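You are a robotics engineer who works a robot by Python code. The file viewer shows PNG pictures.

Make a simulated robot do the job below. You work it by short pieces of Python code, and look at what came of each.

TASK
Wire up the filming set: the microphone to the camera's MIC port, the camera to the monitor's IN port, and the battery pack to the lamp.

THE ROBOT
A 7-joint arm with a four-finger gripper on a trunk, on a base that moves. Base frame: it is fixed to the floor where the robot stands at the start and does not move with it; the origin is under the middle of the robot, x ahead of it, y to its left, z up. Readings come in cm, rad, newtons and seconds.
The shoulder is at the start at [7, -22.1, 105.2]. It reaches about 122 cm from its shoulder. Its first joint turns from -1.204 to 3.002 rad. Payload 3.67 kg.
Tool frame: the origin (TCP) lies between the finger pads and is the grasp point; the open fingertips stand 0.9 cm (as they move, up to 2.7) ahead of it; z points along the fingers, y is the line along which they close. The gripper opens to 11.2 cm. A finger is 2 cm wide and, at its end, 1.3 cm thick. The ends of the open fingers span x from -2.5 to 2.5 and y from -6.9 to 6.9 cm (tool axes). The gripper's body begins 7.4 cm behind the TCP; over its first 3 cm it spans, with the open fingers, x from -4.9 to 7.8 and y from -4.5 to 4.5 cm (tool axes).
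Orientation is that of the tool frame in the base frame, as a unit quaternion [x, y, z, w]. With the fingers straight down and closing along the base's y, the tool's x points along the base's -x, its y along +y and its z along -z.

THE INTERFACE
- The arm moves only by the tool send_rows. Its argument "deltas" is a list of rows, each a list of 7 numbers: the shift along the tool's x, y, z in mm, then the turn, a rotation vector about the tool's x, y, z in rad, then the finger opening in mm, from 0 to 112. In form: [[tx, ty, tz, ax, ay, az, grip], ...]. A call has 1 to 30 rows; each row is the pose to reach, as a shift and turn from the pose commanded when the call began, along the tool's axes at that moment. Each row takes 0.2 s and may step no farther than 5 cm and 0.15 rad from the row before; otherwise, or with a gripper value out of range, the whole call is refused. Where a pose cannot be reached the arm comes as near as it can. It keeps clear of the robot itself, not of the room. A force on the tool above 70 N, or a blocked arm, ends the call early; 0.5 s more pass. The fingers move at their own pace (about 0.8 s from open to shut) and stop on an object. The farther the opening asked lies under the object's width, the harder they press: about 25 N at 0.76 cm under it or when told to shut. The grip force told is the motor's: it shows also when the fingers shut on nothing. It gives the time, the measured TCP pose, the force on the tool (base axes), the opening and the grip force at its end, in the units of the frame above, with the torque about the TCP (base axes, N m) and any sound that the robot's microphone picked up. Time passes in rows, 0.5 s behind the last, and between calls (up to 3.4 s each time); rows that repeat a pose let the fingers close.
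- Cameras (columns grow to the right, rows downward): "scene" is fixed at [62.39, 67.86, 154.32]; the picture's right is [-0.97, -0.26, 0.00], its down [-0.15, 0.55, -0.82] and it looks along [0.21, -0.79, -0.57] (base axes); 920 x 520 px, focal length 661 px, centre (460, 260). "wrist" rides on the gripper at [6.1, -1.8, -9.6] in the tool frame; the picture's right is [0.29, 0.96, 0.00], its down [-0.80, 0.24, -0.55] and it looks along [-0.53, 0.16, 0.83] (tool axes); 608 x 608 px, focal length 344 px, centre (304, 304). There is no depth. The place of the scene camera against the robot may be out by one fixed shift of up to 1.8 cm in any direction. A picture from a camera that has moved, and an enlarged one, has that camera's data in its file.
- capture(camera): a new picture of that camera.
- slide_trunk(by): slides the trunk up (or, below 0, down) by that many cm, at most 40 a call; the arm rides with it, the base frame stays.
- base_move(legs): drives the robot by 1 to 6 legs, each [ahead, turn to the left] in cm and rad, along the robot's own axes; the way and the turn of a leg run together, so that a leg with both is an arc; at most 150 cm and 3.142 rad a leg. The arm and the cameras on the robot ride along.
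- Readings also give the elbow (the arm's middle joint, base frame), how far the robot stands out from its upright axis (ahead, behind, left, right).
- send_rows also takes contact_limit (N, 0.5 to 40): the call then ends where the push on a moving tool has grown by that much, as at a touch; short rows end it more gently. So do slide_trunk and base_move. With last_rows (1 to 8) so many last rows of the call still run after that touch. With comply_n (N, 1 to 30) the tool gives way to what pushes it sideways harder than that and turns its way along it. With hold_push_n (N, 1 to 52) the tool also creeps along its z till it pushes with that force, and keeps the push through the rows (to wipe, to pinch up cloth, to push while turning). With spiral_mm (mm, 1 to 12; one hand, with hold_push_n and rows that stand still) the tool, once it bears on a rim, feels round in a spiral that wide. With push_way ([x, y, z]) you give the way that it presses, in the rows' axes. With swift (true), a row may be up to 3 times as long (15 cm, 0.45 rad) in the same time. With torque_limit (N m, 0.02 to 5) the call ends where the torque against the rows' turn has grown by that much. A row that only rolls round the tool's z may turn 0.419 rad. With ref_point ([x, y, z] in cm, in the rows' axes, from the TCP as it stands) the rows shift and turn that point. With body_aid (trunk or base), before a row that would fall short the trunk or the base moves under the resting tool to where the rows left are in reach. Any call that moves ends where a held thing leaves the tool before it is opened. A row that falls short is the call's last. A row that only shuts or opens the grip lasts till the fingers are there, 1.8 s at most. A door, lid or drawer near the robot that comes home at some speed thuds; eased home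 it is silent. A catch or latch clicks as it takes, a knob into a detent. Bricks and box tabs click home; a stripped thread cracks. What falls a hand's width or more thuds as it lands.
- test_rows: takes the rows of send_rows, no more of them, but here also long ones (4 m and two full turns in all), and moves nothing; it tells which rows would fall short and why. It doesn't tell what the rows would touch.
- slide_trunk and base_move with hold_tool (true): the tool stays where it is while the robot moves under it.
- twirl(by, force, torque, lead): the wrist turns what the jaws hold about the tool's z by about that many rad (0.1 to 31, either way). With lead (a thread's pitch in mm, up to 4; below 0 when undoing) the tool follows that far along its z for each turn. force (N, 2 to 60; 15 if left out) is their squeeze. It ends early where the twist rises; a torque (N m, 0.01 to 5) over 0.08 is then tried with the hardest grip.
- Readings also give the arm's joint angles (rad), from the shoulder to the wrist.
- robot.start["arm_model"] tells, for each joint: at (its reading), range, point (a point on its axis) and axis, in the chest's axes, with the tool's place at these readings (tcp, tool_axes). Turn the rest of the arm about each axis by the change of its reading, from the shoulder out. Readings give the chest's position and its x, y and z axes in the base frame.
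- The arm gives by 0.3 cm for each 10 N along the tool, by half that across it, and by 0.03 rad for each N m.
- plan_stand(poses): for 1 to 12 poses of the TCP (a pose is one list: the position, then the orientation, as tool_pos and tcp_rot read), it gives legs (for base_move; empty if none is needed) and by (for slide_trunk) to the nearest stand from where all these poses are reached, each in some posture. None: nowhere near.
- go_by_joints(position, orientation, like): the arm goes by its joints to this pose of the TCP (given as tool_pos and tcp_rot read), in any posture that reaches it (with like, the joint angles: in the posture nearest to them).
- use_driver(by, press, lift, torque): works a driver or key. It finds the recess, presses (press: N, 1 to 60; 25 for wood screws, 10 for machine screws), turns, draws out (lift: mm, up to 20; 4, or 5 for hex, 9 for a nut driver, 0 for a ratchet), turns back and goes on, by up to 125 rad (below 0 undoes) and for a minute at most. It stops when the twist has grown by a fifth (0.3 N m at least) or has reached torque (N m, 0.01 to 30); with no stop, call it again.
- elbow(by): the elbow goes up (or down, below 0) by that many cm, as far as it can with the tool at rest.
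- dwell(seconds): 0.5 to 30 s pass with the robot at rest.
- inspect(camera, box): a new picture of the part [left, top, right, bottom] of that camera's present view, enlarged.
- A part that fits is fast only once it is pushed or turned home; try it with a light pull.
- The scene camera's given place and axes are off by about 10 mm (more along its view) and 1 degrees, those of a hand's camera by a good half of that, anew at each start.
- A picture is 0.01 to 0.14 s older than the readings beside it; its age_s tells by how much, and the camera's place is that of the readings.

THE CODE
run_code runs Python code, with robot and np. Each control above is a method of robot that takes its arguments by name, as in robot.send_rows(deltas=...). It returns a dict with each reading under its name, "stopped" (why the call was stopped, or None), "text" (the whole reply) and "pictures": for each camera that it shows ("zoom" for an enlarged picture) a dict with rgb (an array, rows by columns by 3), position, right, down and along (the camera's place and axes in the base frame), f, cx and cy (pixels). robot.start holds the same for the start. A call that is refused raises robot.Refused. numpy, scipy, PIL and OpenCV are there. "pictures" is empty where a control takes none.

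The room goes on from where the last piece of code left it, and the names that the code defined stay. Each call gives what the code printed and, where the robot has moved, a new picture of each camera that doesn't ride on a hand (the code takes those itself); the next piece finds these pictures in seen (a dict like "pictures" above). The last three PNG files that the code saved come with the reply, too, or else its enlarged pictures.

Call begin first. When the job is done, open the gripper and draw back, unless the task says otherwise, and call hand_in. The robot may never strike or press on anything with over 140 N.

Request:
begin()

```text
The code runs in /workdir/runs/start0.
time_s: 0.0
tool_pos: [52.64, 11.45, 126.6]
tcp_rot: [0.0, 1.0, 0.0, 0.0]
wrist_force: [-0.8, 0.5, -0.1]
torque: [0.03, 0.02, 0.02]
width: 11.2
grip_force: 0.0
joint angles: [2.96, 0.051, 0.773, 1.705, -0.168, -1.344, 0.799]
elbow: [18.88, -22.28, 155.71]
trunk travel left (down, up): [-50.0, 34.0]
robot x, y, heading: [0.1, -0.09, 0.003]
stands out: [58.7, 28.0, 30.0, 30.8]
chest position: [0.08, -0.03, 105.13]
chest axes: [[1.0, 0.0, -0.0001], [0.0, 1.0, 0.0002], [0.0001, -0.0002, 1.0]]
at 0 s; pictures: scene
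```

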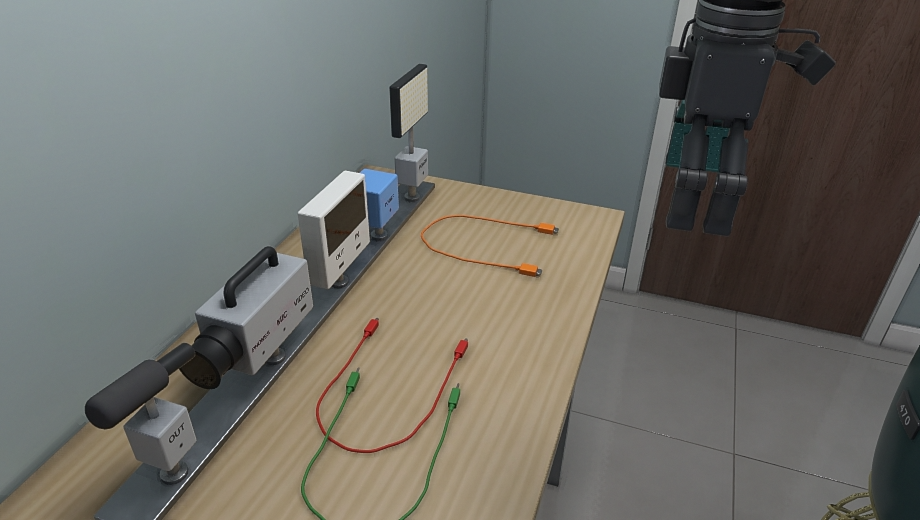

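```python
import numpy as np
for k,v in robot.start.items():
    if k not in('pictures','text'): print(k,v)
print({k:(v if k!='rgb' else v.shape) for k,v in robot.start['pictures']['scene'].items()})
r=robot.inspect(camera='scene',box=[80,230,380,520])
r=robot.inspect(camera='scene',box=[280,50,580,310])
r=robot.inspect(camera='scene',box=[280,300,520,520])
```

```text
stopped None
time_s 0.0
tool_pos [52.64, 11.45, 126.6]
tcp_rot [0.0, 1.0, 0.0, 0.0]
wrist_force [-0.8, 0.5, -0.1]
torque [0.03, 0.02, 0.02]
width 11.2
grip_force 0.0
joint angles [2.96, 0.051, 0.773, 1.705, -0.168, -1.344, 0.799]
elbow [18.88, -22.28, 155.71]
trunk travel left (down, up) [-50.0, 34.0]
robot x, y, heading [0.1, -0.09, 0.003]
stands out [58.7, 28.0, 30.0, 30.8]
chest position [0.08, -0.03, 105.13]
chest axes [[1.0, 0.0, -0.0001], [0.0, 1.0, 0.0002], [0.0001, -0.0002, 1.0]]
arm_model {'at': [2.96008, 0.05079, 0.77388, 1.70554, -0.16703, -1.34338, 0.79936], 'range': [[-1.15192, 2.96706], [-0.40143, 2.56563], [-2.56563, 2.56563], [0.03491, 2.51327], [-2.86234, 2.86234], [-2.00713, 2.00713], [-3.00197, 3.00197]], 'point': [[6.99, -13.6, 0.01], [6.99, -22.13, 0.01], [9.8, -22.92, 15.34], [18.96, -22.21, 50.75], [30.39, -11.32, 50.8], [52.56, 11.47, 43.44], [52.56, 11.47, 37.94]], 'axis': [[0.0, -1.0, 0.0002], [0.9836, 0.0, -0.1805], [0.1802, -0.0506, 0.9823], [-0.6808, 0.7144, 0.1617], [0.6793, 0.6984, -0.2254], [0.7169, -0.6972, 0.0002], [0.0002, -0.0001, -1.0]], 'slides': [False, False, False, False, False, False, False], 'tcp': [52.57, 11.47, 21.29], 'tool_axes': [[-1.0, 0.0, -0.0002], [0.0, 1.0, -0.0001], [0.0002, -0.0001, -1.0]]}
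{'position': array([ 62.39,  67.86, 154.32]), 'right': array([-0.9663, -0.2576,  0.    ]), 'down': array([-0.1464,  0.5493, -0.8227]), 'along': array([ 0.2119, -0.7949, -0.5685]), 'f': 660.8, 'cx': 460.0, 'cy': 260.0, 'age_s': 0.019, 'rgb': (520, 920, 3)}
at 0 s; pictures: 002_zoom.png, 003_zoom.png, 004_zoom.png
```

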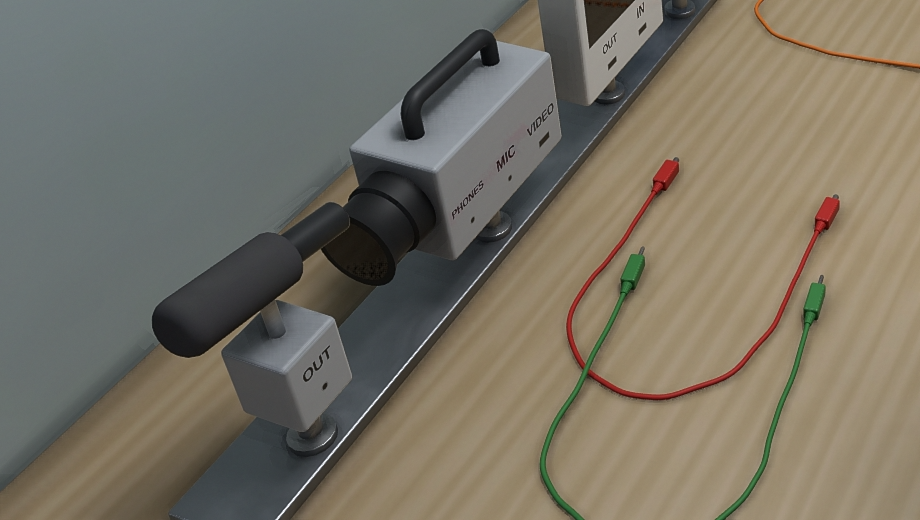

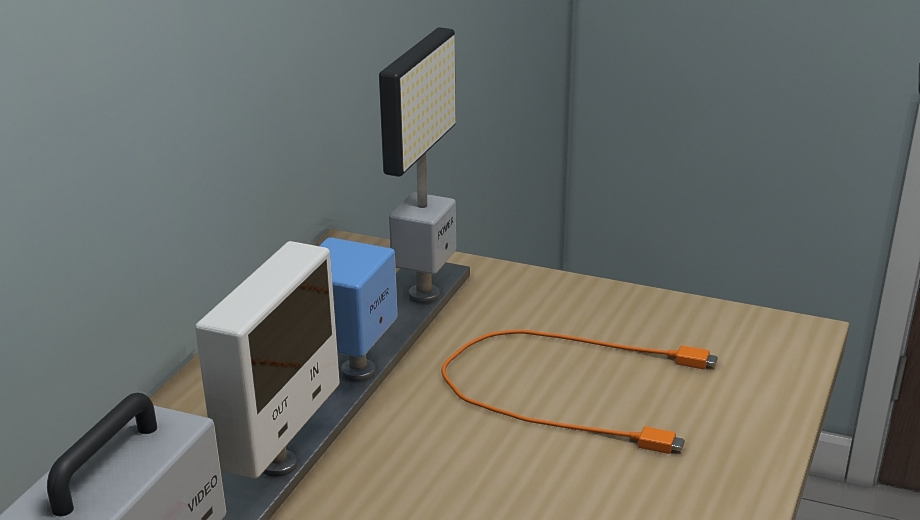

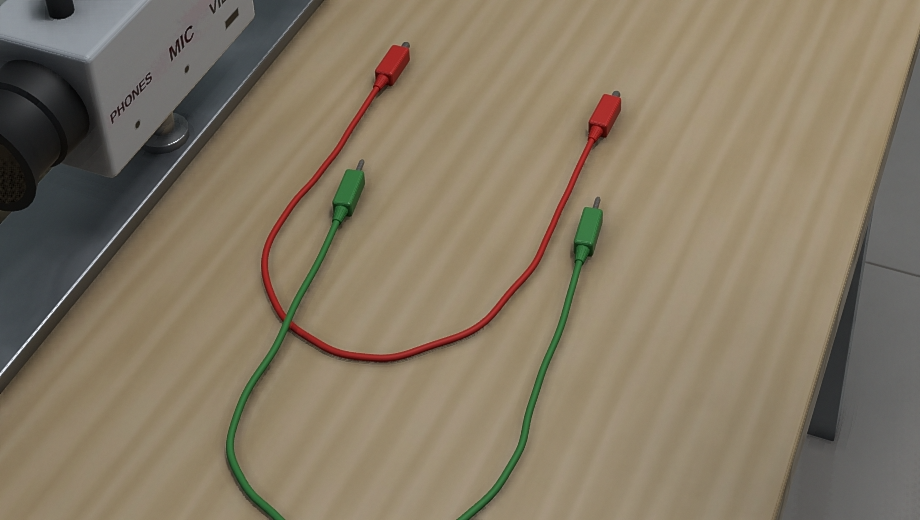

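```python
from scipy.spatial.transform import Rotation as Rot
from PIL import Image, ImageDraw
import cv2, json
np.set_printoptions(precision=3,suppress=True,linewidth=160)
PICS={}
cnt=[0]
def save(rgb,name=None):
    cnt[0]+=1
    name=name or f'p{cnt[0]:03d}.png'
    Image.fromarray(np.asarray(rgb).astype(np.uint8)).save(name)
def cap(cam='wrist',key=None,show=True):
    r=robot.capture(camera=cam)
    p=r['pictures'][cam]
    if key: PICS[key]=p
    if show: save(p['rgb'])
    return p
def ray(p,u,v):
    d=np.array(p['along'])+np.array(p['right'])*(u-p['cx'])/p['f']+np.array(p['down'])*(v-p['cy'])/p['f']
    return np.array(p['position'],float),d/np.linalg.norm(d)
def onplane(p,u,v,val,ax=2):
    o,d=ray(p,u,v); return o+d*(val-o[ax])/d[ax]
def proj(p,X):
    d=np.array(X)-p['position']; z=d@p['along']
    return np.array([p['cx']+p['f']*(d@p['right'])/z,p['cy']+p['f']*(d@p['down'])/z])
def tri(obs):
    A=np.zeros((3,3));b=np.zeros(3)
    for p,u,v in obs:
        o,d=ray(p,u,v);M=np.eye(3)-np.outer(d,d);A+=M;b+=M@o
    X=np.linalg.solve(A,b)
    return X,[np.round(proj(p,X)-[u,v],1) for p,u,v in obs]
PICS['s0']=robot.start['pictures']['scene']
r=robot.capture(camera='wrist'); print(r['text']); print(r.keys())
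PICS['w0']=p=r['pictures']['wrist']; save(p['rgb'])
print({k:(v if k!='rgb' else v.shape) for k,v in p.items()})
```

```text
taken
dict_keys(['stopped', 'text', 'taken', 'pictures'])
{'position': array([ 46.52,   9.7 , 136.07]), 'right': array([-0.288,  0.958,  0.001]), 'down': array([0.797, 0.239, 0.555]), 'along': array([ 0.531,  0.161, -0.832]), 'f': 343.9, 'cx': 304.0, 'cy': 304.0, 'age_s': 0.034, 'rgb': (608, 608, 3)}
at 0 s; pictures: p001.png
```

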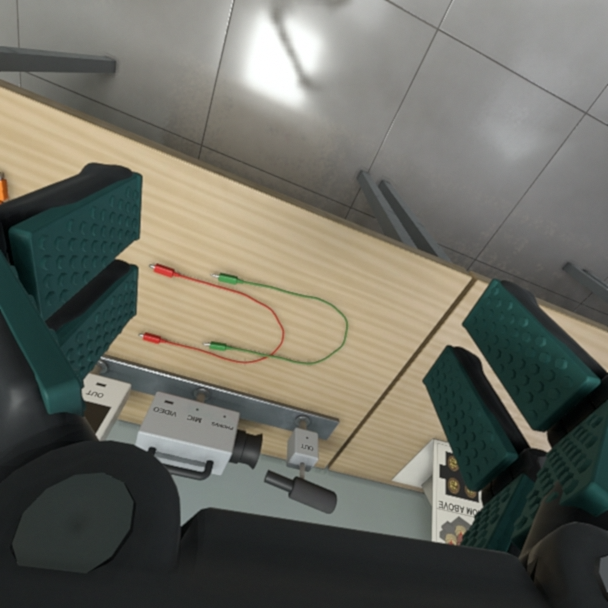

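```python
s0=PICS['s0'];w0=PICS['w0']
for n,a,b in [('redN',(461.5,348.5),(164,270)),('redF',(371.5,327),(152,338)),('grnN',(455,398),(227,278)),('grnF',(353,380),(217,346)),
 ('micOUT',(181,445),(308,436)),('MIC',(279.5,329.5),(197,409)),('PHONES',(264,351.5),(224,416)),('VIDEO',(304,307),(171,402)),('monOUT',(341,265),(100,384))]:
    print(n,*tri([(s0,*a),(w0,*b)]))
```

```text
redN [81.026 -5.623 84.251] [array([4.5, 5.6]), array([-3.9,  5.2])]
redF [96.516 -6.639 84.521] [array([2.7, 4.6]), array([-2.9,  3.6])]
grnN [79.102  5.084 84.849] [array([5.2, 5.8]), array([-3.6,  5.2])]
grnF [94.375  5.841 85.223] [array([3.5, 5.4]), array([-2.8,  4. ])]
micOUT [105.651  27.883  93.24 ] [array([3.9, 6.8]), array([-2.3,  4. ])]
MIC [105.527   5.052  91.752] [array([2.4, 4.9]), array([-2.5,  3.5])]
PHONES [104.88   10.5    92.596] [array([2.4, 4.7]), array([-2.2,  3.2])]
VIDEO [104.023   0.128  92.397] [array([2.2, 4.6]), array([-2.6,  3.5])]
monOUT [104.148 -13.248  91.079] [array([1.3, 3.2]), array([-2.3,  2.6])]
at 0 s; pictures: none, as the robot has not moved
```

```python
STATE={}
def upd(r):
    if 'tool_pos' in r:
        STATE['p']=np.array(r['tool_pos'],float);STATE['R']=Rot.from_quat(r['tcp_rot']);STATE['r']=r
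    return r
upd(robot.start)
def brief(r):
    print({k:r.get(k) for k in ['stopped','time_s','tool_pos','tcp_rot','wrist_force','torque','width','grip_force','joint angles']})
def zoom(cam,box,key=None,show=True):
    r=robot.inspect(camera=cam,box=[int(b) for b in box]);p=r['pictures']['zoom']
    if key:PICS[key]=p
    if show:save(p['rgb'])
    return p
zoom('scene',[560,0,920,260],'g_open')
r=upd(robot.send_rows(deltas=[[0,0,0,0,0,0,12]]*3));print(r['text']);print(r.keys())
zoom('scene',[560,30,920,290],'g_12')
cap('wrist','w_12')
```

```text
time_s: 1.4
tool_pos: [52.67, 11.43, 126.58]
tcp_rot: [0.0, 1.0, 0.001, 0.0]
wrist_force: [0.0, -0.2, 0.6]
mean force: [0.04, 0.04, 0.2]
torque: [0.03, -0.01, -0.02]
width: 1.17
grip_force: 0.0
joint angles: [2.96, 0.051, 0.773, 1.705, -0.168, -1.342, 0.799]
elbow: [18.85, -22.1, 155.66]
joints allow a turn about the tool's z of: [2.094, -4.538]
trunk travel left (down, up): [-50.0, 34.0]
robot x, y, heading: [0.1, -0.09, 0.003]
stands out: [58.8, 28.0, 30.0, 30.8]
chest position: [0.08, -0.03, 105.13]
chest axes: [[1.0, 0.0, -0.0001], [0.0, 1.0, 0.0002], [0.0001, -0.0002, 1.0]]
dict_keys(['stopped', 'text', 'time_s', 'tool_pos', 'tcp_rot', 'wrist_force', 'mean force', 'torque', 'width', 'grip_force', 'joint angles', 'elbow', "joints allow a turn about the tool's z of", 'trunk travel left (down, up)', 'robot x, y, heading', 'stands out', 'chest position', 'chest axes', 'pictures'])
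at 1 s; pictures: scene, p002.png, p003.png, p004.png
```

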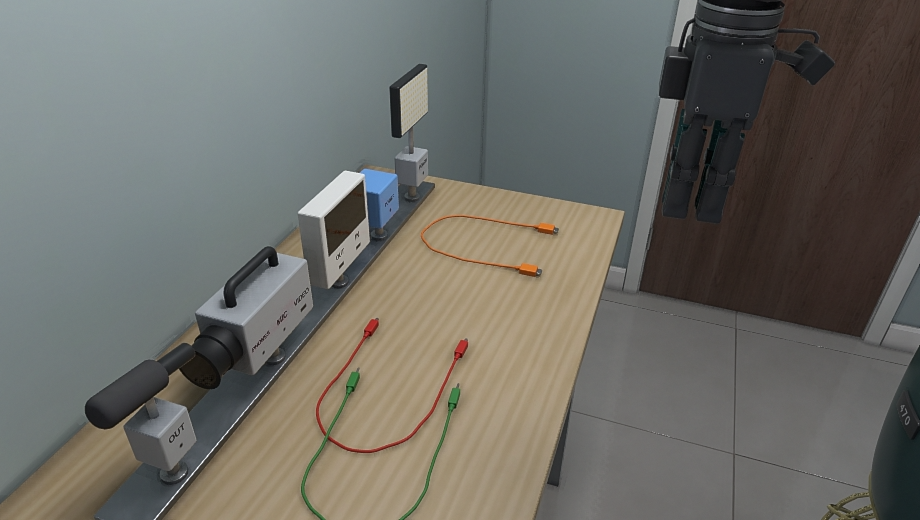

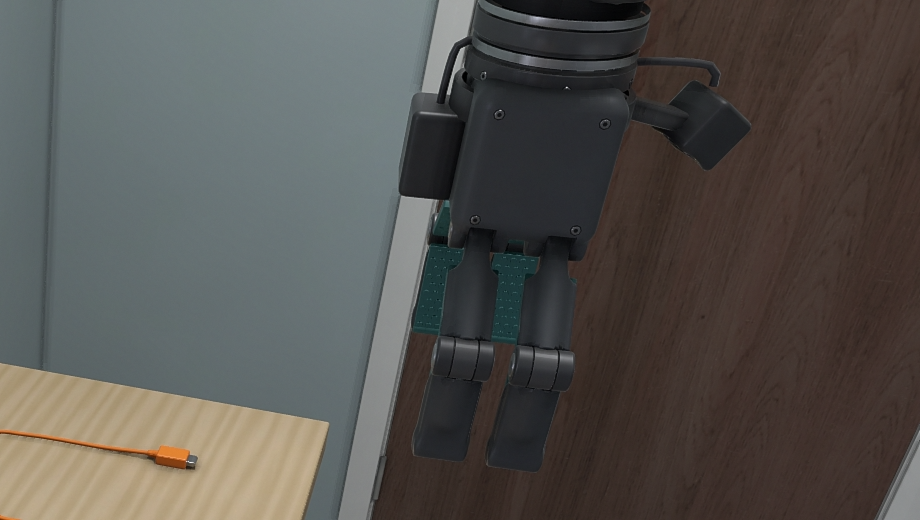

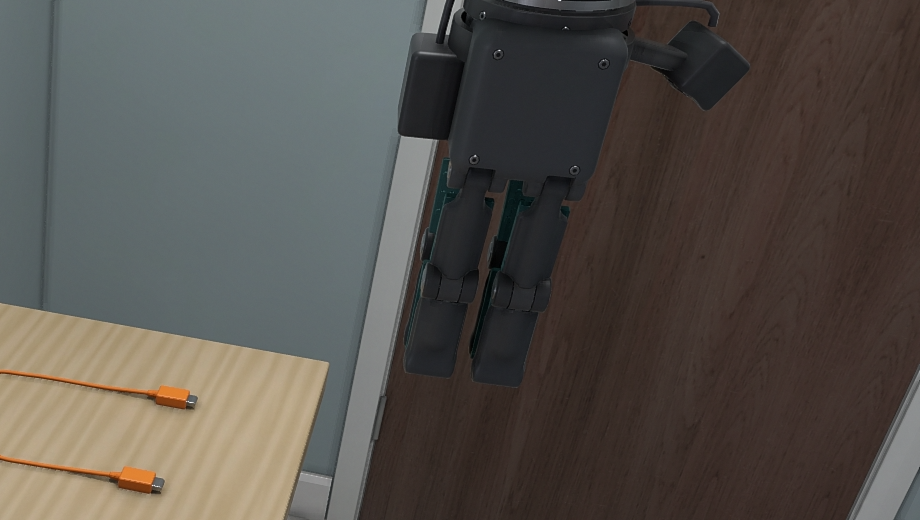

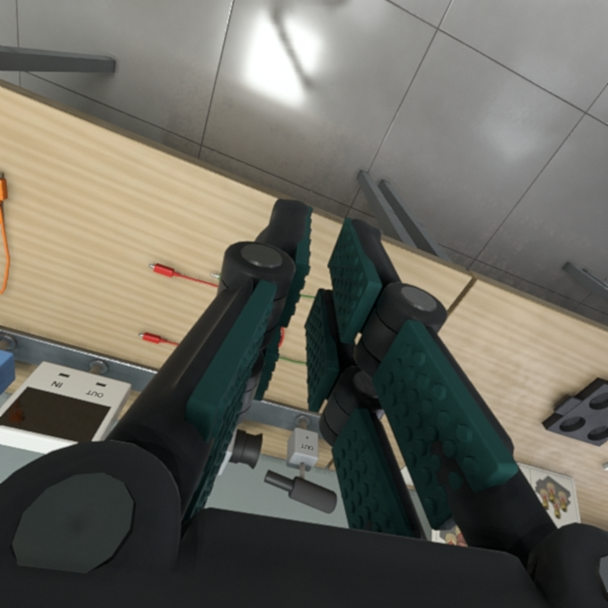

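```python
for uv in [(624,211),(535,520),(440,177)]: print('table',onplane(s0,*uv,84))
for uv in [(0,82),(470,272),(200,148)]: print('table w',onplane(w0,*uv,84))
for uv in [(546,229),(530,270)]: print('orange',onplane(s0,*uv,84.5))
for n,uv in [('IN',(359,246)),('bat',(391,210)),('lamp',(425,173))]: print(n,onplane(s0,*uv,104.5,0))
qd=[0,1,0,0]
poses=[[102,28,94]+qd,[102,-50,94]+qd,[102,5,94]+qd,[80,5,86]+qd,[78,-40,86]+qd,[95,5,86]+qd]
print(robot.plan_stand(poses=poses))
print(robot.plan_stand(poses=[poses[i] for i in (0,2,3,5)]))
```

```text
table [ 60.026 -56.786  84.   ]
table [65.907 19.939 84.   ]
table [101.625 -61.558  84.   ]
table w [ 58.388 -27.013  84.   ]
table w [65.307 45.138 84.   ]
table w [58.871 -1.692 84.   ]
orange [ 74.645 -44.688  84.5  ]
orange [ 75.288 -29.954  84.5  ]
IN [104.5   -21.21   90.339]
bat [104.5   -37.398  88.498]
lamp [104.5   -59.441  85.689]
{'stopped': None, 'text': 'legs: [[0.0, 0.244], [30.92, 0.0], [0.0, -0.244]]\nby: 0.0', 'legs': [[0.0, 0.244], [30.92, 0.0], [0.0, -0.244]], 'by': 0.0, 'pictures': {}}
{'stopped': None, 'text': 'legs: [[0.0, 0.588], [27.04, 0.0], [0.0, -0.588]]\nby: 0.0', 'legs': [[0.0, 0.588], [27.04, 0.0], [0.0, -0.588]], 'by': 0.0, 'pictures': {}}
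at 1 s; pictures: scene
```

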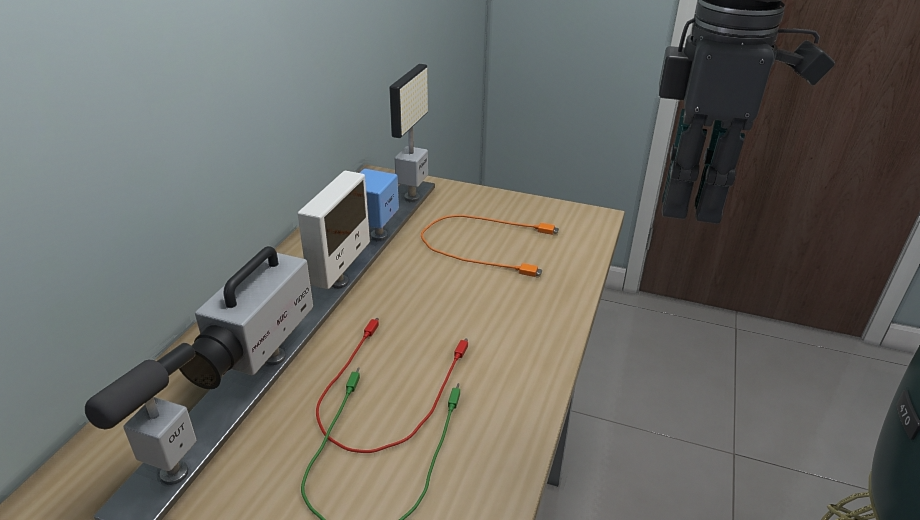

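```python
r=upd(robot.send_rows(deltas=[[0,0,0,0,0,0,112]]*2))
r=upd(robot.base_move(legs=[[0,0.35],[26,0],[0,-0.35]]));print(r['text'])
print(robot.plan_stand(poses=poses)['text'])
for P in poses: print(P,robot.plan_stand(poses=[P])['text'])
cap('wrist','w1');
```

```text
time_s: 6.8
tool_pos: [77.07, 20.36, 126.5]
tcp_rot: [0.0, 1.0, 0.001, 0.0]
wrist_force: [-0.3, -0.1, 0.6]
torque: [0.01, 0.04, 0.02]
width: 11.19
grip_force: 0.1
joint angles: [2.96, 0.051, 0.773, 1.705, -0.166, -1.342, 0.798]
elbow: [43.58, -13.16, 155.88]
trunk travel left (down, up): [-50.0, 34.0]
robot x, y, heading: [24.57, 9.04, -0.002]
stands out: [58.7, 28.0, 30.0, 30.8]
chest position: [24.58, 9.01, 105.13]
chest axes: [[1.0, -0.0007, 0.0], [0.0007, 1.0, 0.0002], [0.0, -0.0002, 1.0]]
legs: []
by: 0.0
[102, 28, 94, 0, 1, 0, 0] legs: [[0.0, -1.571], [-7.5, 0.0], [0.0, 1.571]]
by: 0.0
[102, -50, 94, 0, 1, 0, 0] legs: []
by: 0.0
[102, 5, 94, 0, 1, 0, 0] legs: []
by: 0.0
[80, 5, 86, 0, 1, 0, 0] legs: []
by: 0.0
[78, -40, 86, 0, 1, 0, 0] legs: []
by: 0.0
[95, 5, 86, 0, 1, 0, 0] legs: []
by: 0.0
at 7 s; pictures: scene, p005.png
```

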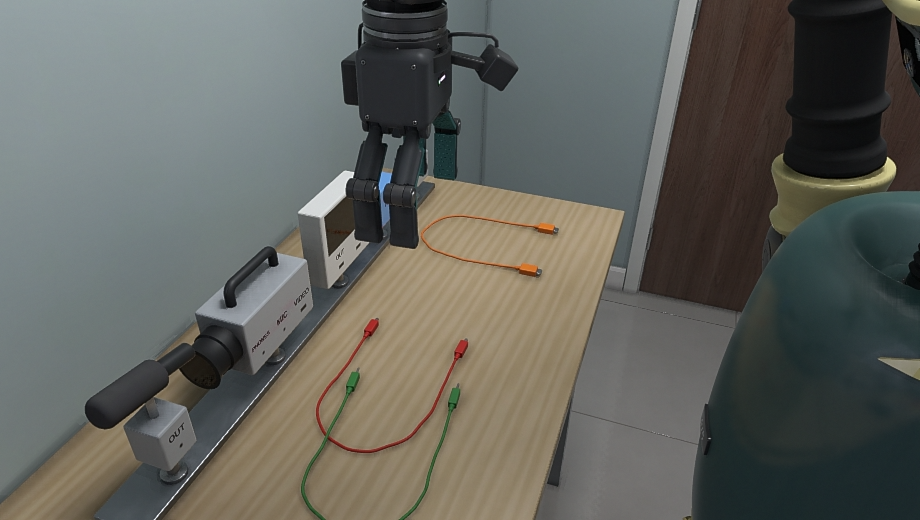

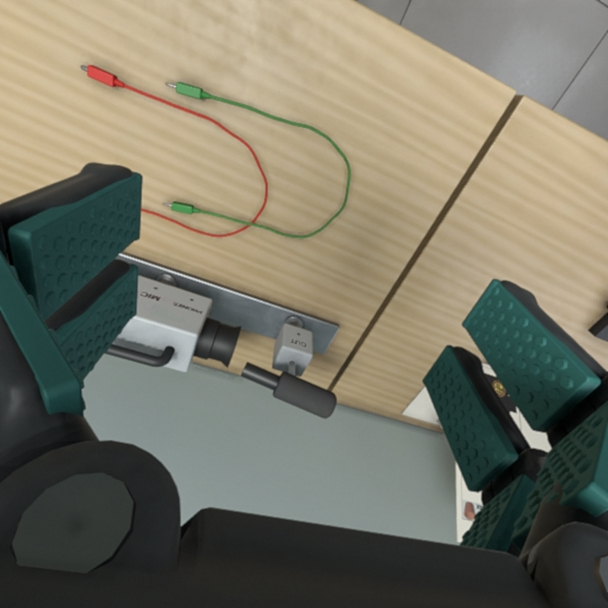

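```python
R0=Rot.from_quat([0,1,0,0])
def ori(yaw=0,tilt=0,roll=0):
    # yaw (deg) about base z; tilt (deg): fingers lean toward the heading (+x at yaw 0)
    return Rot.from_euler('z',yaw,degrees=True)*Rot.from_euler('y',-tilt,degrees=True)*Rot.from_euler('x',roll,degrees=True)*R0
GRIP=[112]
CMD={}
def sync():
    CMD['p']=STATE['p'].copy();CMD['R']=STATE['R']
sync()
def mkrows(p,R,grip=None,step=3.0,astep=0.1,hold=0,n=None):
    p0,Rc=CMD['p'],CMD['R'];g=GRIP[0] if grip is None else grip
    d=Rc.inv().apply(np.array(p,float)-p0);rv=(Rc.inv()*R).as_rotvec()
    n=n or max(1,int(np.ceil(max(np.linalg.norm(d)/step,np.linalg.norm(rv)/astep))))
    rows=[list(d*10*k/n)+list(rv*k/n)+[g] for k in range(1,n+1)]
    rows+= [rows[-1]]*hold
    return [[float(x) for x in r] for r in rows]
def move(p=None,R=None,grip=None,step=3.0,astep=0.1,hold=0,verbose=True,**kw):
    p=CMD['p'] if p is None else np.array(p,float);R=CMD['R'] if R is None else R
    if grip is not None: GRIP[0]=grip
    while True:
        rows=mkrows(p,R,None,step,astep,0)
        last=len(rows)+hold<=30
        if last: rows=rows+[rows[-1]]*hold
        else: rows=rows[:min(len(rows)-1,30)] if len(rows)>1 else rows
        r=upd(robot.send_rows(deltas=rows,**kw))
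        l=np.array(rows[-1])
        CMD['p']=CMD['p']+CMD['R'].apply(l[:3]/10);CMD['R']=CMD['R']*Rot.from_rotvec(l[3:6])
        if r['stopped']:
            print('STOPPED:',r['stopped']);sync();break
        if last:break
    if verbose:
        e=STATE['p']-p;ea=(STATE['R']*R.inv()).as_rotvec()
        print('at',STATE['p'],'err',e,'aerr',ea,'F',r.get('mean force',r['wrist_force']),'T',r['torque'],'w',r['width'],r['grip_force'])
    extra=[k for k in r if k not in KNOWN]
    if extra: print({k:r[k] for k in extra})
    return r
KNOWN=set(['stopped', 'text', 'time_s', 'tool_pos', 'tcp_rot', 'wrist_force', 'mean force', 'torque', 'width', 'grip_force', 'joint angles', 'elbow', "joints allow a turn about the tool's z of", 'trunk travel left (down, up)', 'robot x, y, heading', 'stands out', 'chest position', 'chest axes', 'pictures'])
def test(p,R):
    rows=mkrows(p,R,step=8,astep=0.3)
    return robot.test_rows(deltas=rows)['text']
print(ori(0,30).as_matrix())
for p,R in [([90,25,100],ori(0,30)),([90,5,100],ori(0,30)),([102,28,94],ori(0,0)),([102,28,94],ori(0,15)),([90,-20,100],ori(0,30)),([90,-45,100],ori(0,30)),([79,5,87],ori(-90,0)),([75,-30,87],ori(170,0)),([75,-30,87],ori(-179,0))]:
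    print(p,test(p,R))
```

```text
[[-0.866  0.     0.5  ]
 [ 0.     1.     0.   ]
 [-0.5    0.    -0.866]]
[90, 25, 100] every row is in reach
[90, 5, 100] every row is in reach
[102, 28, 94] every row is in reach
[102, 28, 94] every row is in reach
[90, -20, 100] every row is in reach
[90, -45, 100] every row is in reach
[79, 5, 87] every row is in reach
[75, -30, 87] every row is in reach
[75, -30, 87] every row is in reach
at 7 s; pictures: scene
```

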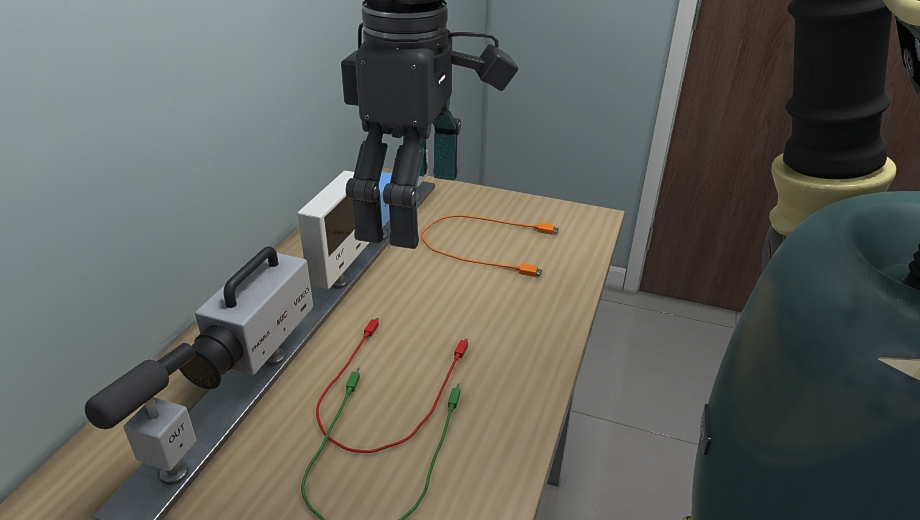

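```python
def wcap(key,show=True):
    p=cap('wrist',key,show=False);p['tp']=STATE['p'].copy();p['tR']=STATE['R']
    if show: save(p['rgb'][::-1,::-1] if False else p['rgb'],f'{key}.png')
    return p
move([90,25,100],ori(0,30),hold=2);wcap('a1')
move([92,8,99],ori(0,30),hold=2);wcap('a2')
move([92,-5,99],ori(0,30),hold=2);wcap('a3');
```

```text
at [ 89.68  25.05 100.36] err [-0.32  0.05  0.36] aerr [ 0.002  0.002 -0.001] F [0.72, 0.23, -0.22] T [0.01, -0.01, 0.02] w 11.19 0.0
at [92.22  8.25 98.91] err [ 0.22  0.25 -0.09] aerr [0.003 0.002 0.005] F [0.27, -0.27, -0.26] T [0.0, 0.02, 0.0] w 11.19 0.1
at [91.98 -4.86 99.08] err [-0.02  0.14  0.08] aerr [0.003 0.002 0.003] F [-0.21, -0.32, -0.05] T [0.03, 0.0, 0.03] w 11.19 0.0
at 13 s; pictures: scene, a1.png, a2.png, a3.png
```

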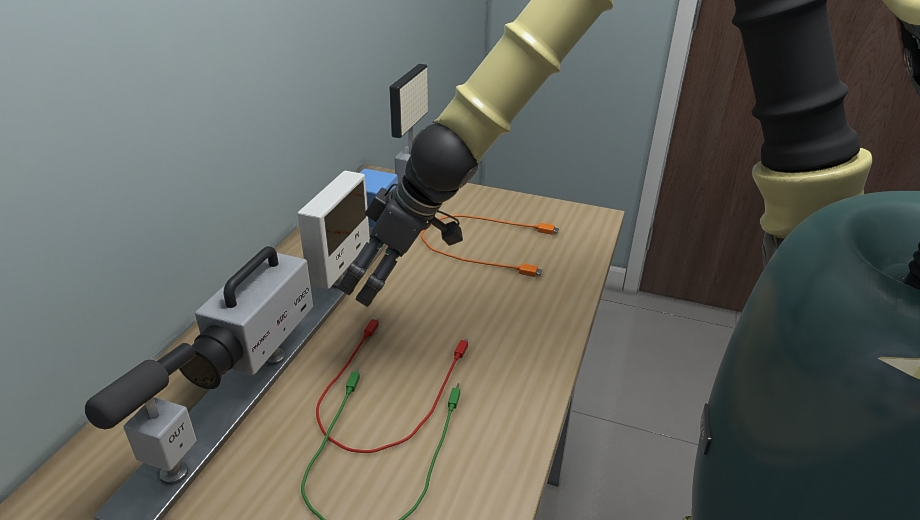

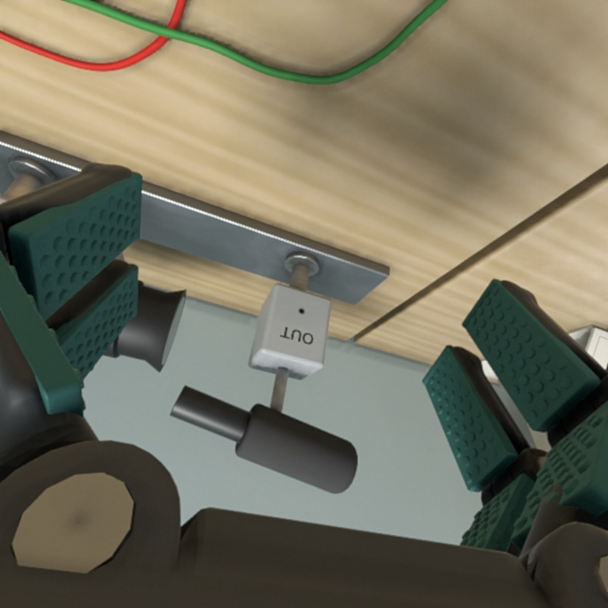

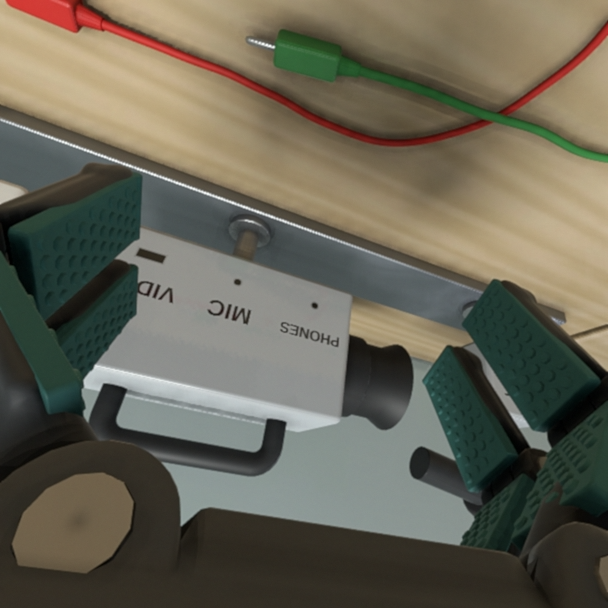

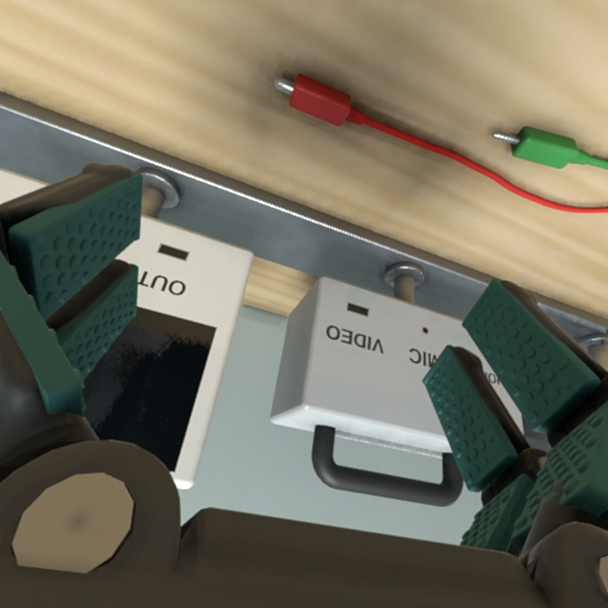

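```python
for i in range(2):
    r=upd(robot.dwell(seconds=1.0));print(r['tool_pos'],r['tcp_rot'],r['joint angles'])
move([88,-18,99],ori(0,30),hold=4);wcap('a4')
move([87,-33,99],ori(0,30),hold=4);wcap('a5')
move([85,-45,99],ori(0,30),hold=4);wcap('a6');
```

```text
[92.0, -4.82, 99.09] [-0.001, 0.966, 0.001, 0.258] [2.81, 0.18, 0.302, 2.204, -1.239, -0.361, 1.288]
[92.0, -4.82, 99.09] [-0.001, 0.966, 0.002, 0.258] [2.81, 0.18, 0.302, 2.204, -1.239, -0.361, 1.288]
at [ 88.   -17.59  99.15] err [0.   0.41 0.15] aerr [0.001 0.002 0.002] F [0.07, -0.43, 0.15] T [-0.01, 0.0, -0.03] w 11.19 0.1
at [ 87.02 -33.15  99.13] err [ 0.02 -0.15  0.13] aerr [0.003 0.002 0.003] F [-0.14, -0.29, 0.04] T [0.03, 0.03, 0.01] w 11.19 0.1
at [ 84.93 -44.89  98.89] err [-0.07  0.11 -0.11] aerr [0.003 0.002 0.003] F [-0.13, -0.34, -0.03] T [0.03, -0.03, 0.0] w 11.19 0.1
at 22 s; pictures: scene, a4.png, a5.png, a6.png
```

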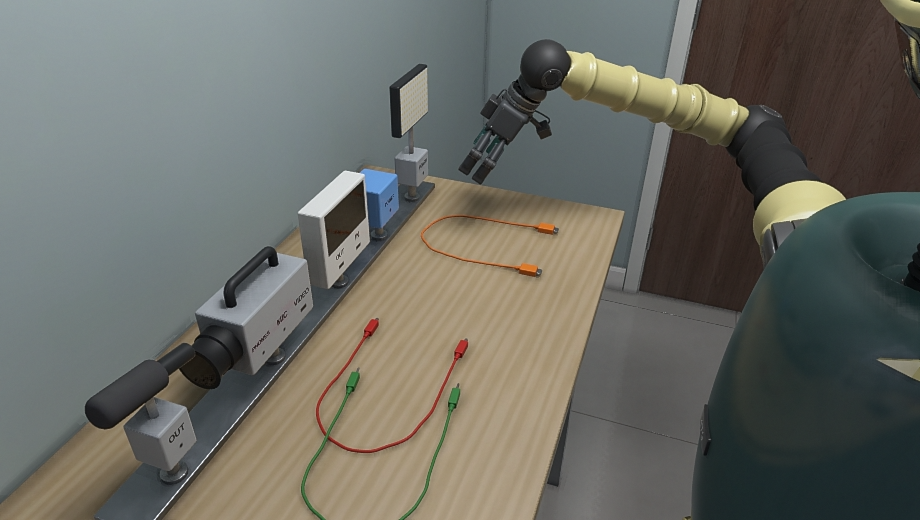

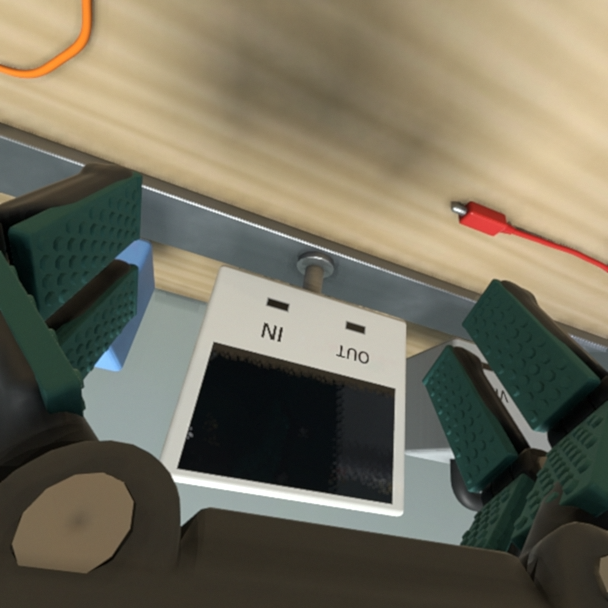

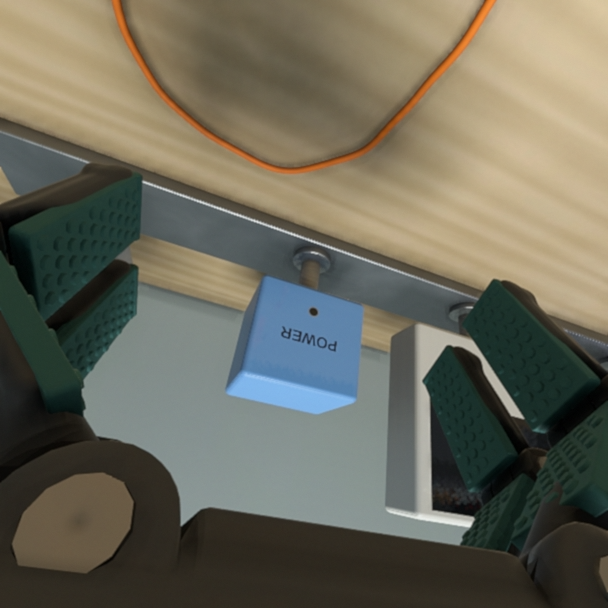

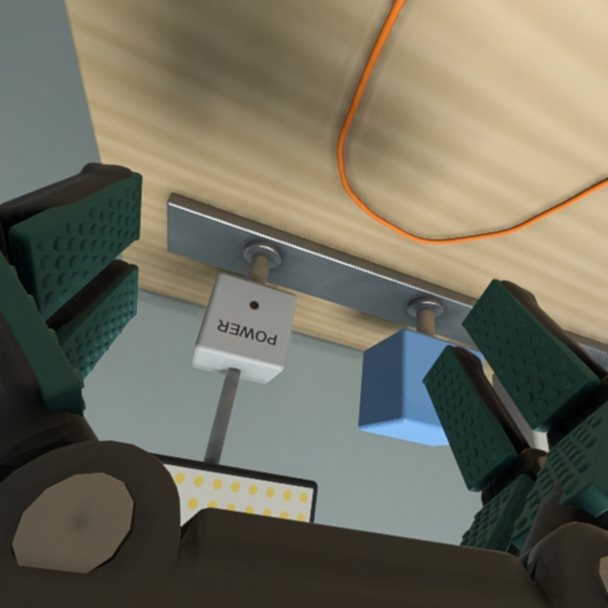

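```python
def blob(p,u,v,rad=9):
    g=p['rgb'].astype(float).mean(2)
    for it in range(2):
        u0,v0=int(round(u)),int(round(v))
        if u0-rad<0 or v0-rad<0 or u0+rad>=g.shape[1] or v0+rad>=g.shape[0]: return None
        w=g[v0-rad:v0+rad+1,u0-rad:u0+rad+1]
        bg=np.percentile(w,75);lo=w.min()
        m=(w<(bg+lo)/2).astype(np.uint8)
        n,lab,st,ce=cv2.connectedComponentsWithStats(m)
        if n<2:return None
        k=1+np.argmin(np.linalg.norm(ce[1:]-rad,axis=1))
        mm=cv2.dilate((lab==k).astype(np.uint8),np.ones((3,3),np.uint8))
        wt=np.clip((bg-w)/(bg-lo)*1.4-0.15,0,1)*mm
        yy,xx=np.mgrid[-rad:rad+1,-rad:rad+1]
        u,v=u0+(wt*xx).sum()/wt.sum(),v0+(wt*yy).sum()/wt.sum()
    return u+0.5,v+0.5
OBS={'mic':[('a1',302,311),('w1',296,335)],'MIC':[('a2',237,282),('a3',425,330),('w1',156,287)],'PH':[('a2',314,305),('w1',192,299)],
'VID':[('a2',150,256),('a3',357,309)],'mOUT':[('a3',174,252),('a4',355,327)],'IN':[('a4',277,305),('w_12',64,376)],'bat':[('a5',313,311)],'lamp':[('a6',254,305)]}
PT={}
for n,o in OBS.items():
    oo=[(PICS[k],*blob(PICS[k],u,v,16 if n in('VID','mOUT','IN') and k[0]=='a' else (8 if k[0]=='a' else 4))) for k,u,v in o]
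    if len(oo)>1:
        X,res=tri(oo);print(n,X,res)
    else:
        X,res=tri(oo+[(s0,*{'bat':(404,154),'lamp':(425,173)}[n] if n=='lamp' else (404,154))]) if False else tri(oo+[(s0,*{'bat':(404-0,154),'lamp':(425.6,173)}[n])]) if n=='lamp' else tri(oo+[(s0,280+380*300/920*1.0+0,50+0)]) if False else (None,None)
        print(n,X,res)
    PT[n]=X
zoom('scene',[340,140,460,260],'sz1');
print({k:v for k,v in PICS['sz1'].items() if k!='rgb'},PICS['sz1']['rgb'].shape)
```

```text
Traceback (most recent call last):
  File "code10", line 26
    X,res=tri(oo+[(s0,*{'bat':(404,154),'lamp':(425,173)}[n] if n=='lamp' else (404,154))]) if False else tri(oo+[(s0,*{'bat':(404-0,154),'lamp':(425.6,173)}[n])]) if n=='lamp' else tri(oo+[(s0,280+380*300/920*1.0+0,50+0)]) if False else (None,None)
                                                             ^^
SyntaxError: invalid syntax
at 22 s; pictures: none, as the robot has not moved
```

```python
def blob(p,u,v,rad=9):
    g=p['rgb'].astype(float).mean(2)
    for it in range(2):
        u0,v0=int(round(u)),int(round(v))
        if u0-rad<0 or v0-rad<0 or u0+rad>=g.shape[1] or v0+rad>=g.shape[0]: return None
        w=g[v0-rad:v0+rad+1,u0-rad:u0+rad+1]
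        bg=np.percentile(w,75);lo=w.min()
        m=(w<(bg+lo)/2).astype(np.uint8)
        n,lab,st,ce=cv2.connectedComponentsWithStats(m)
        if n<2:return None
        k=1+np.argmin(np.linalg.norm(ce[1:]-rad,axis=1))
        mm=cv2.dilate((lab==k).astype(np.uint8),np.ones((3,3),np.uint8))
        wt=np.clip((bg-w)/(bg-lo)*1.4-0.15,0,1)*mm
        yy,xx=np.mgrid[-rad:rad+1,-rad:rad+1]
        u,v=u0+(wt*xx).sum()/wt.sum(),v0+(wt*yy).sum()/wt.sum()
    return u+0.5,v+0.5
OBS={'mic':[('a1',302,311),('w1',296,335)],'MIC':[('a2',237,282),('a3',425,330),('w1',156,287)],'PH':[('a2',314,305),('w1',192,299)],
'VID':[('a2',150,256),('a3',357,309)],'mOUT':[('a3',174,252),('a4',355,327)],'IN':[('a4',277,305),('w_12',64,376)],'bat':[('a5',313,311),('s0',390,212)],'lamp':[('a6',254,305),('s0',425,173)]}
PT={}
for n,o in OBS.items():
    oo=[(PICS[k],*(blob(PICS[k],u,v,16 if n in('VID','mOUT','IN') else 8) if k[0]=='a' else (u,v))) for k,u,v in o]
    X,res=tri(oo);print(n,X,res)
    PT[n]=X
zoom('scene',[340,140,460,260],'sz1');
print({k:v for k,v in PICS['sz1'].items() if k!='rgb'},PICS['sz1']['rgb'].shape)
```

```text
mic [104.228  27.552  93.469] [array([-1.3, -0.4]), array([0.7, 0.2])]
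MIC [101.34    5.66   93.843] [array([ 1.6, -0.5]), array([ 0.6, -0.4]), array([-1. ,  0.4])]
PH [101.906  10.853  93.835] [array([ 1.5, -0.6]), array([-0.7,  0.3])]
VID [100.84    0.405  93.863] [array([ 0. , -0.1]), array([-0.1,  0.1])]
mOUT [ 99.499 -11.298  93.988] [array([-0.4,  1. ]), array([ 0.3, -0.8])]
IN [ 99.482 -17.209  93.822] [array([-0.5,  0.7]), array([ 0.3, -0.3])]
bat [101.539 -29.732  92.501] [array([-2.2,  3.4]), array([0.7, 1.7])]
lamp [ 99.966 -46.091  92.492] [array([-2.7,  4.1]), array([0.6, 1.8])]
{'position': array([ 62.39,  67.86, 154.32]), 'right': array([-0.966, -0.258,  0.   ]), 'down': array([-0.146,  0.549, -0.823]), 'along': array([ 0.212, -0.795, -0.569]), 'f': 2863.7, 'cx': 720.0, 'cy': 520.0, 'age_s': 0.017} (520, 920, 3)
at 22 s; pictures: p012.png
```

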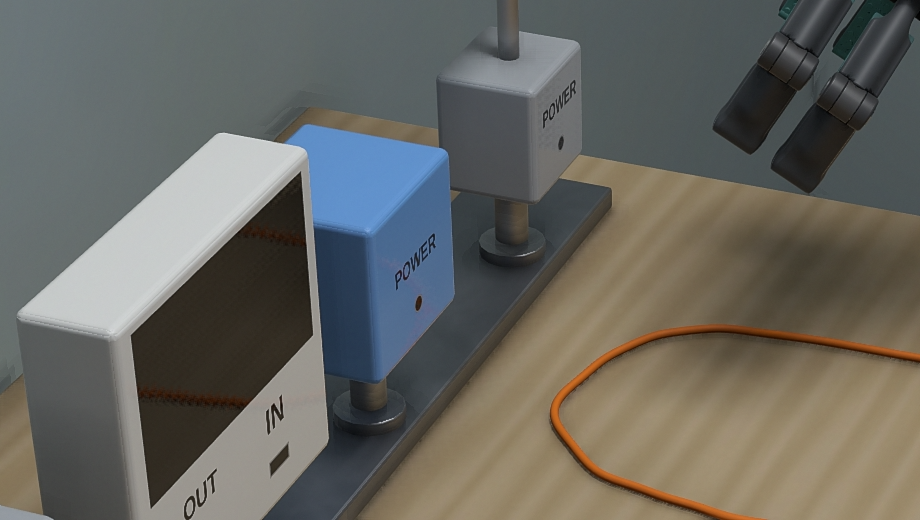

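```python
PT['bat']=onplane(PICS['a5'],313.5,311.5,93.8);PT['lamp']=onplane(PICS['a6'],254.5,305.5,93.8);print(PT['bat'],PT['lamp'])
CAMAL=np.array([-0.531,0.161,0.832])
HAND=np.array([[x,y,1.0] for x in(-2.5,2.5) for y in(-6.9,6.9)]+[[x,y,-3] for x in(-2.5,2.5) for y in(-7.5,7.5)]+[[x,y,z] for x in(-5.2,8.5) for y in(-4.5,4.5) for z in(-7.4,-12)]+[[x,y,-22] for x in(-6,6) for y in(-6,6)])
def facex(y): return 101.3+(y-5.7)*0.1
def clear(p,R):
    P=p+R.apply(HAND)
    return (facex(P[:,1])-P[:,0]).min(),P[:,2].min()-86
def viewpose(X,yaw,tilt,dist):
    R=ori(yaw,tilt);return X-(dist-11.5)*R.apply(CAMAL),R
VIEWS=[(20,30,24),(-6,48,21),(-45,30,24),(-12,10,27)]
NV=[0]
def survey(X,name,views=VIEWS):
    for i,(yaw,tilt,dist) in enumerate(views):
        p,R=viewpose(X,yaw,tilt,dist)
        c=clear(p,R)
        if c[0]<3 or c[1]<3: print('skip',name,i,c);continue
        t=test(p,R)
        if 'every row' not in t: print('skip',name,i,t);continue
        r=move(p,R,hold=4,verbose=False)
        if r['stopped']:return
        wcap(f'v_{name}{i}',show=False)
        print(name,i,np.round(c,1),STATE['p']-p)
def sheet(keys,name='sheet.png',cols=4,size=400):
    ims=[np.array(Image.fromarray(PICS[k]['rgb']).resize((size,size))) for k in keys]
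    while len(ims)%cols: ims.append(np.zeros_like(ims[0]))
    save(np.vstack([np.hstack(ims[i:i+cols]) for i in range(0,len(ims),cols)]),name)
survey(PT['lamp'],'lamp');survey(PT['bat'],'bat',VIEWS[::-1])
sheet([k for k in PICS if k.startswith('v_')])
```

```text
[ 98.23  -30.332  93.8  ] [ 96.386 -46.049  93.8  ]
lamp 0 [ 3.4 11.4] [ 0.103 -0.225 -0.358]
lamp 1 [6.6 6.8] [-0.008 -0.016  0.03 ]
lamp 2 [ 3.1 11.4] [-0.002  0.061  0.082]
lamp 3 [ 6.  17.7] [0.211 0.059 0.049]
bat 0 [ 5.7 17.7] [0.208 0.142 0.009]
skip bat 1 (np.float64(2.7997331735480344), np.float64(11.371888795573724))
bat 2 [6.3 6.8] [-0.031  0.216  0.12 ]
bat 3 [ 3.1 11.4] [0.03  0.077 0.072]
at 39 s; pictures: scene, sheet.png
```

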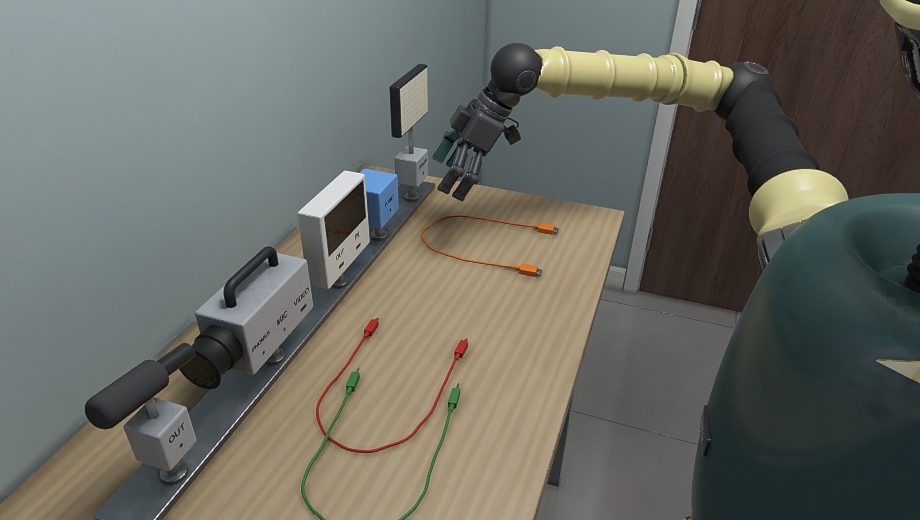

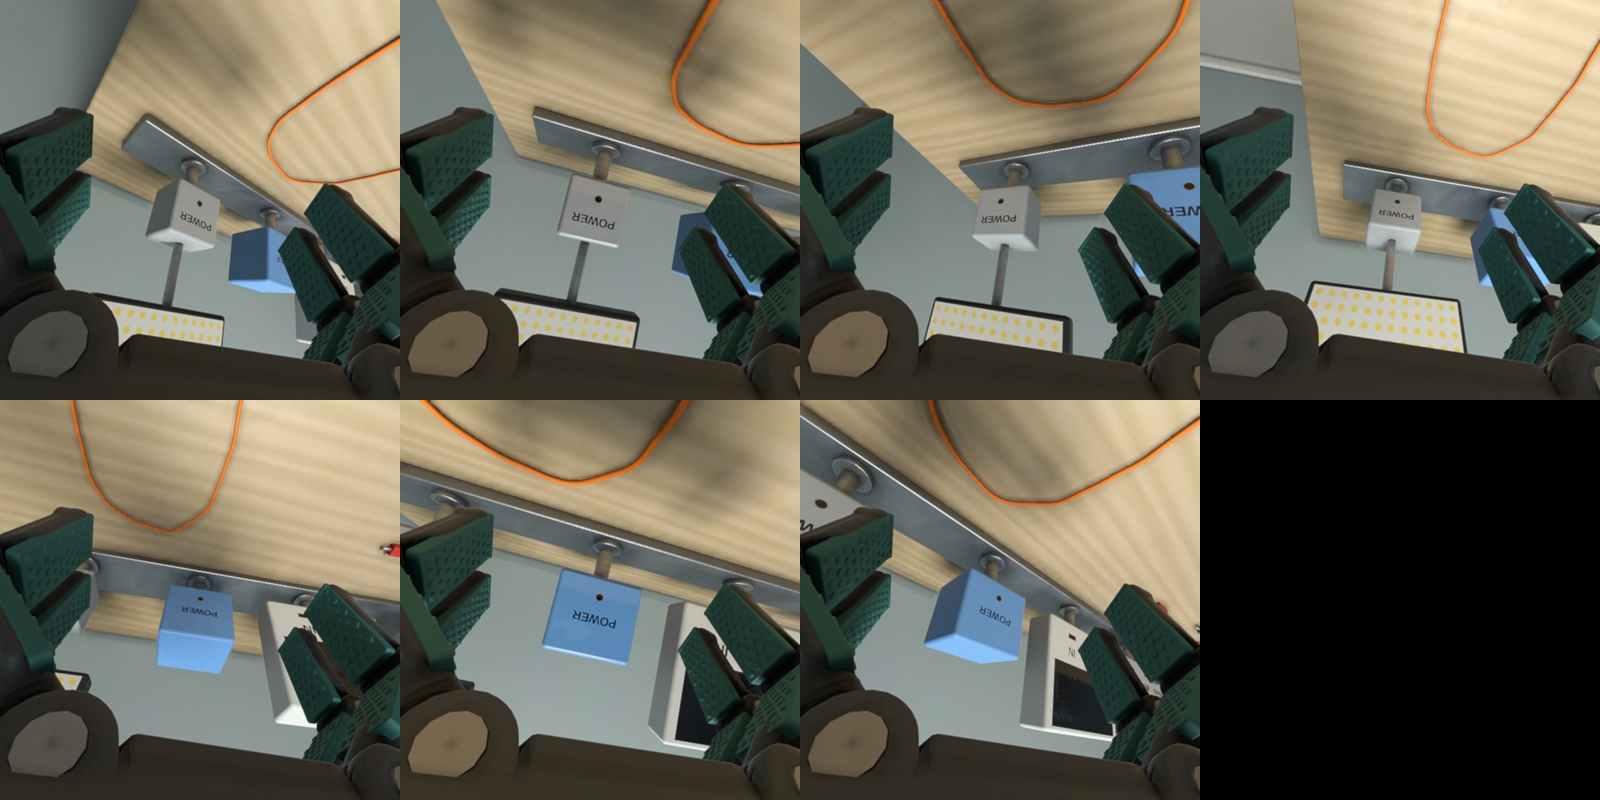

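```python
VIEWS=[(20,30,25),(-6,48,21),(-45,30,25),(-12,10,27)]
move(CMD['p']+[-4,0,2],hold=0)
survey(PT['IN'],'IN',VIEWS);survey((PT['VID']+PT['MIC'])/2,'cam',VIEWS[::-1]);survey(PT['mic'],'mic',VIEWS)
sheet([k for k in PICS if k.startswith(('v_IN','v_cam','v_mic'))])
```

```text
at [ 84.72 -35.97 101.36] err [ 0.09  -0.003 -0.128] aerr [-0.001 -0.001  0.004] F [0.6, -0.7, 0.5] T [0.03, 0.04, 0.04] w 11.19 0.0
IN 0 [ 3.9 11.8] [-0.144  0.046  0.105]
IN 1 [6.4 6.8] [-0.004 -0.077 -0.072]
IN 2 [ 3.6 11.8] [0.146 0.115 0.115]
IN 3 [ 5.8 17.7] [ 0.216 -0.021 -0.043]
cam 0 [ 6.2 17.7] [-0.172 -0.022 -0.154]
cam 1 [ 4.1 11.9] [-0.012 -0.056 -0.096]
cam 2 [6.8 6.9] [-0.002  0.012  0.027]
cam 3 [ 4.3 11.9] [0.198 0.154 0.244]
mic 0 [ 3.6 11.5] [-0.061  0.154 -0.022]
mic 1 [6.1 6.5] [0.11  0.192 0.041]
mic 2 [ 3.4 11.5] [ 0.059  0.074 -0.272]
mic 3 [ 5.5 17.3] [-0.141 -0.042 -0.149]
at 69 s; pictures: scene, sheet.png
```

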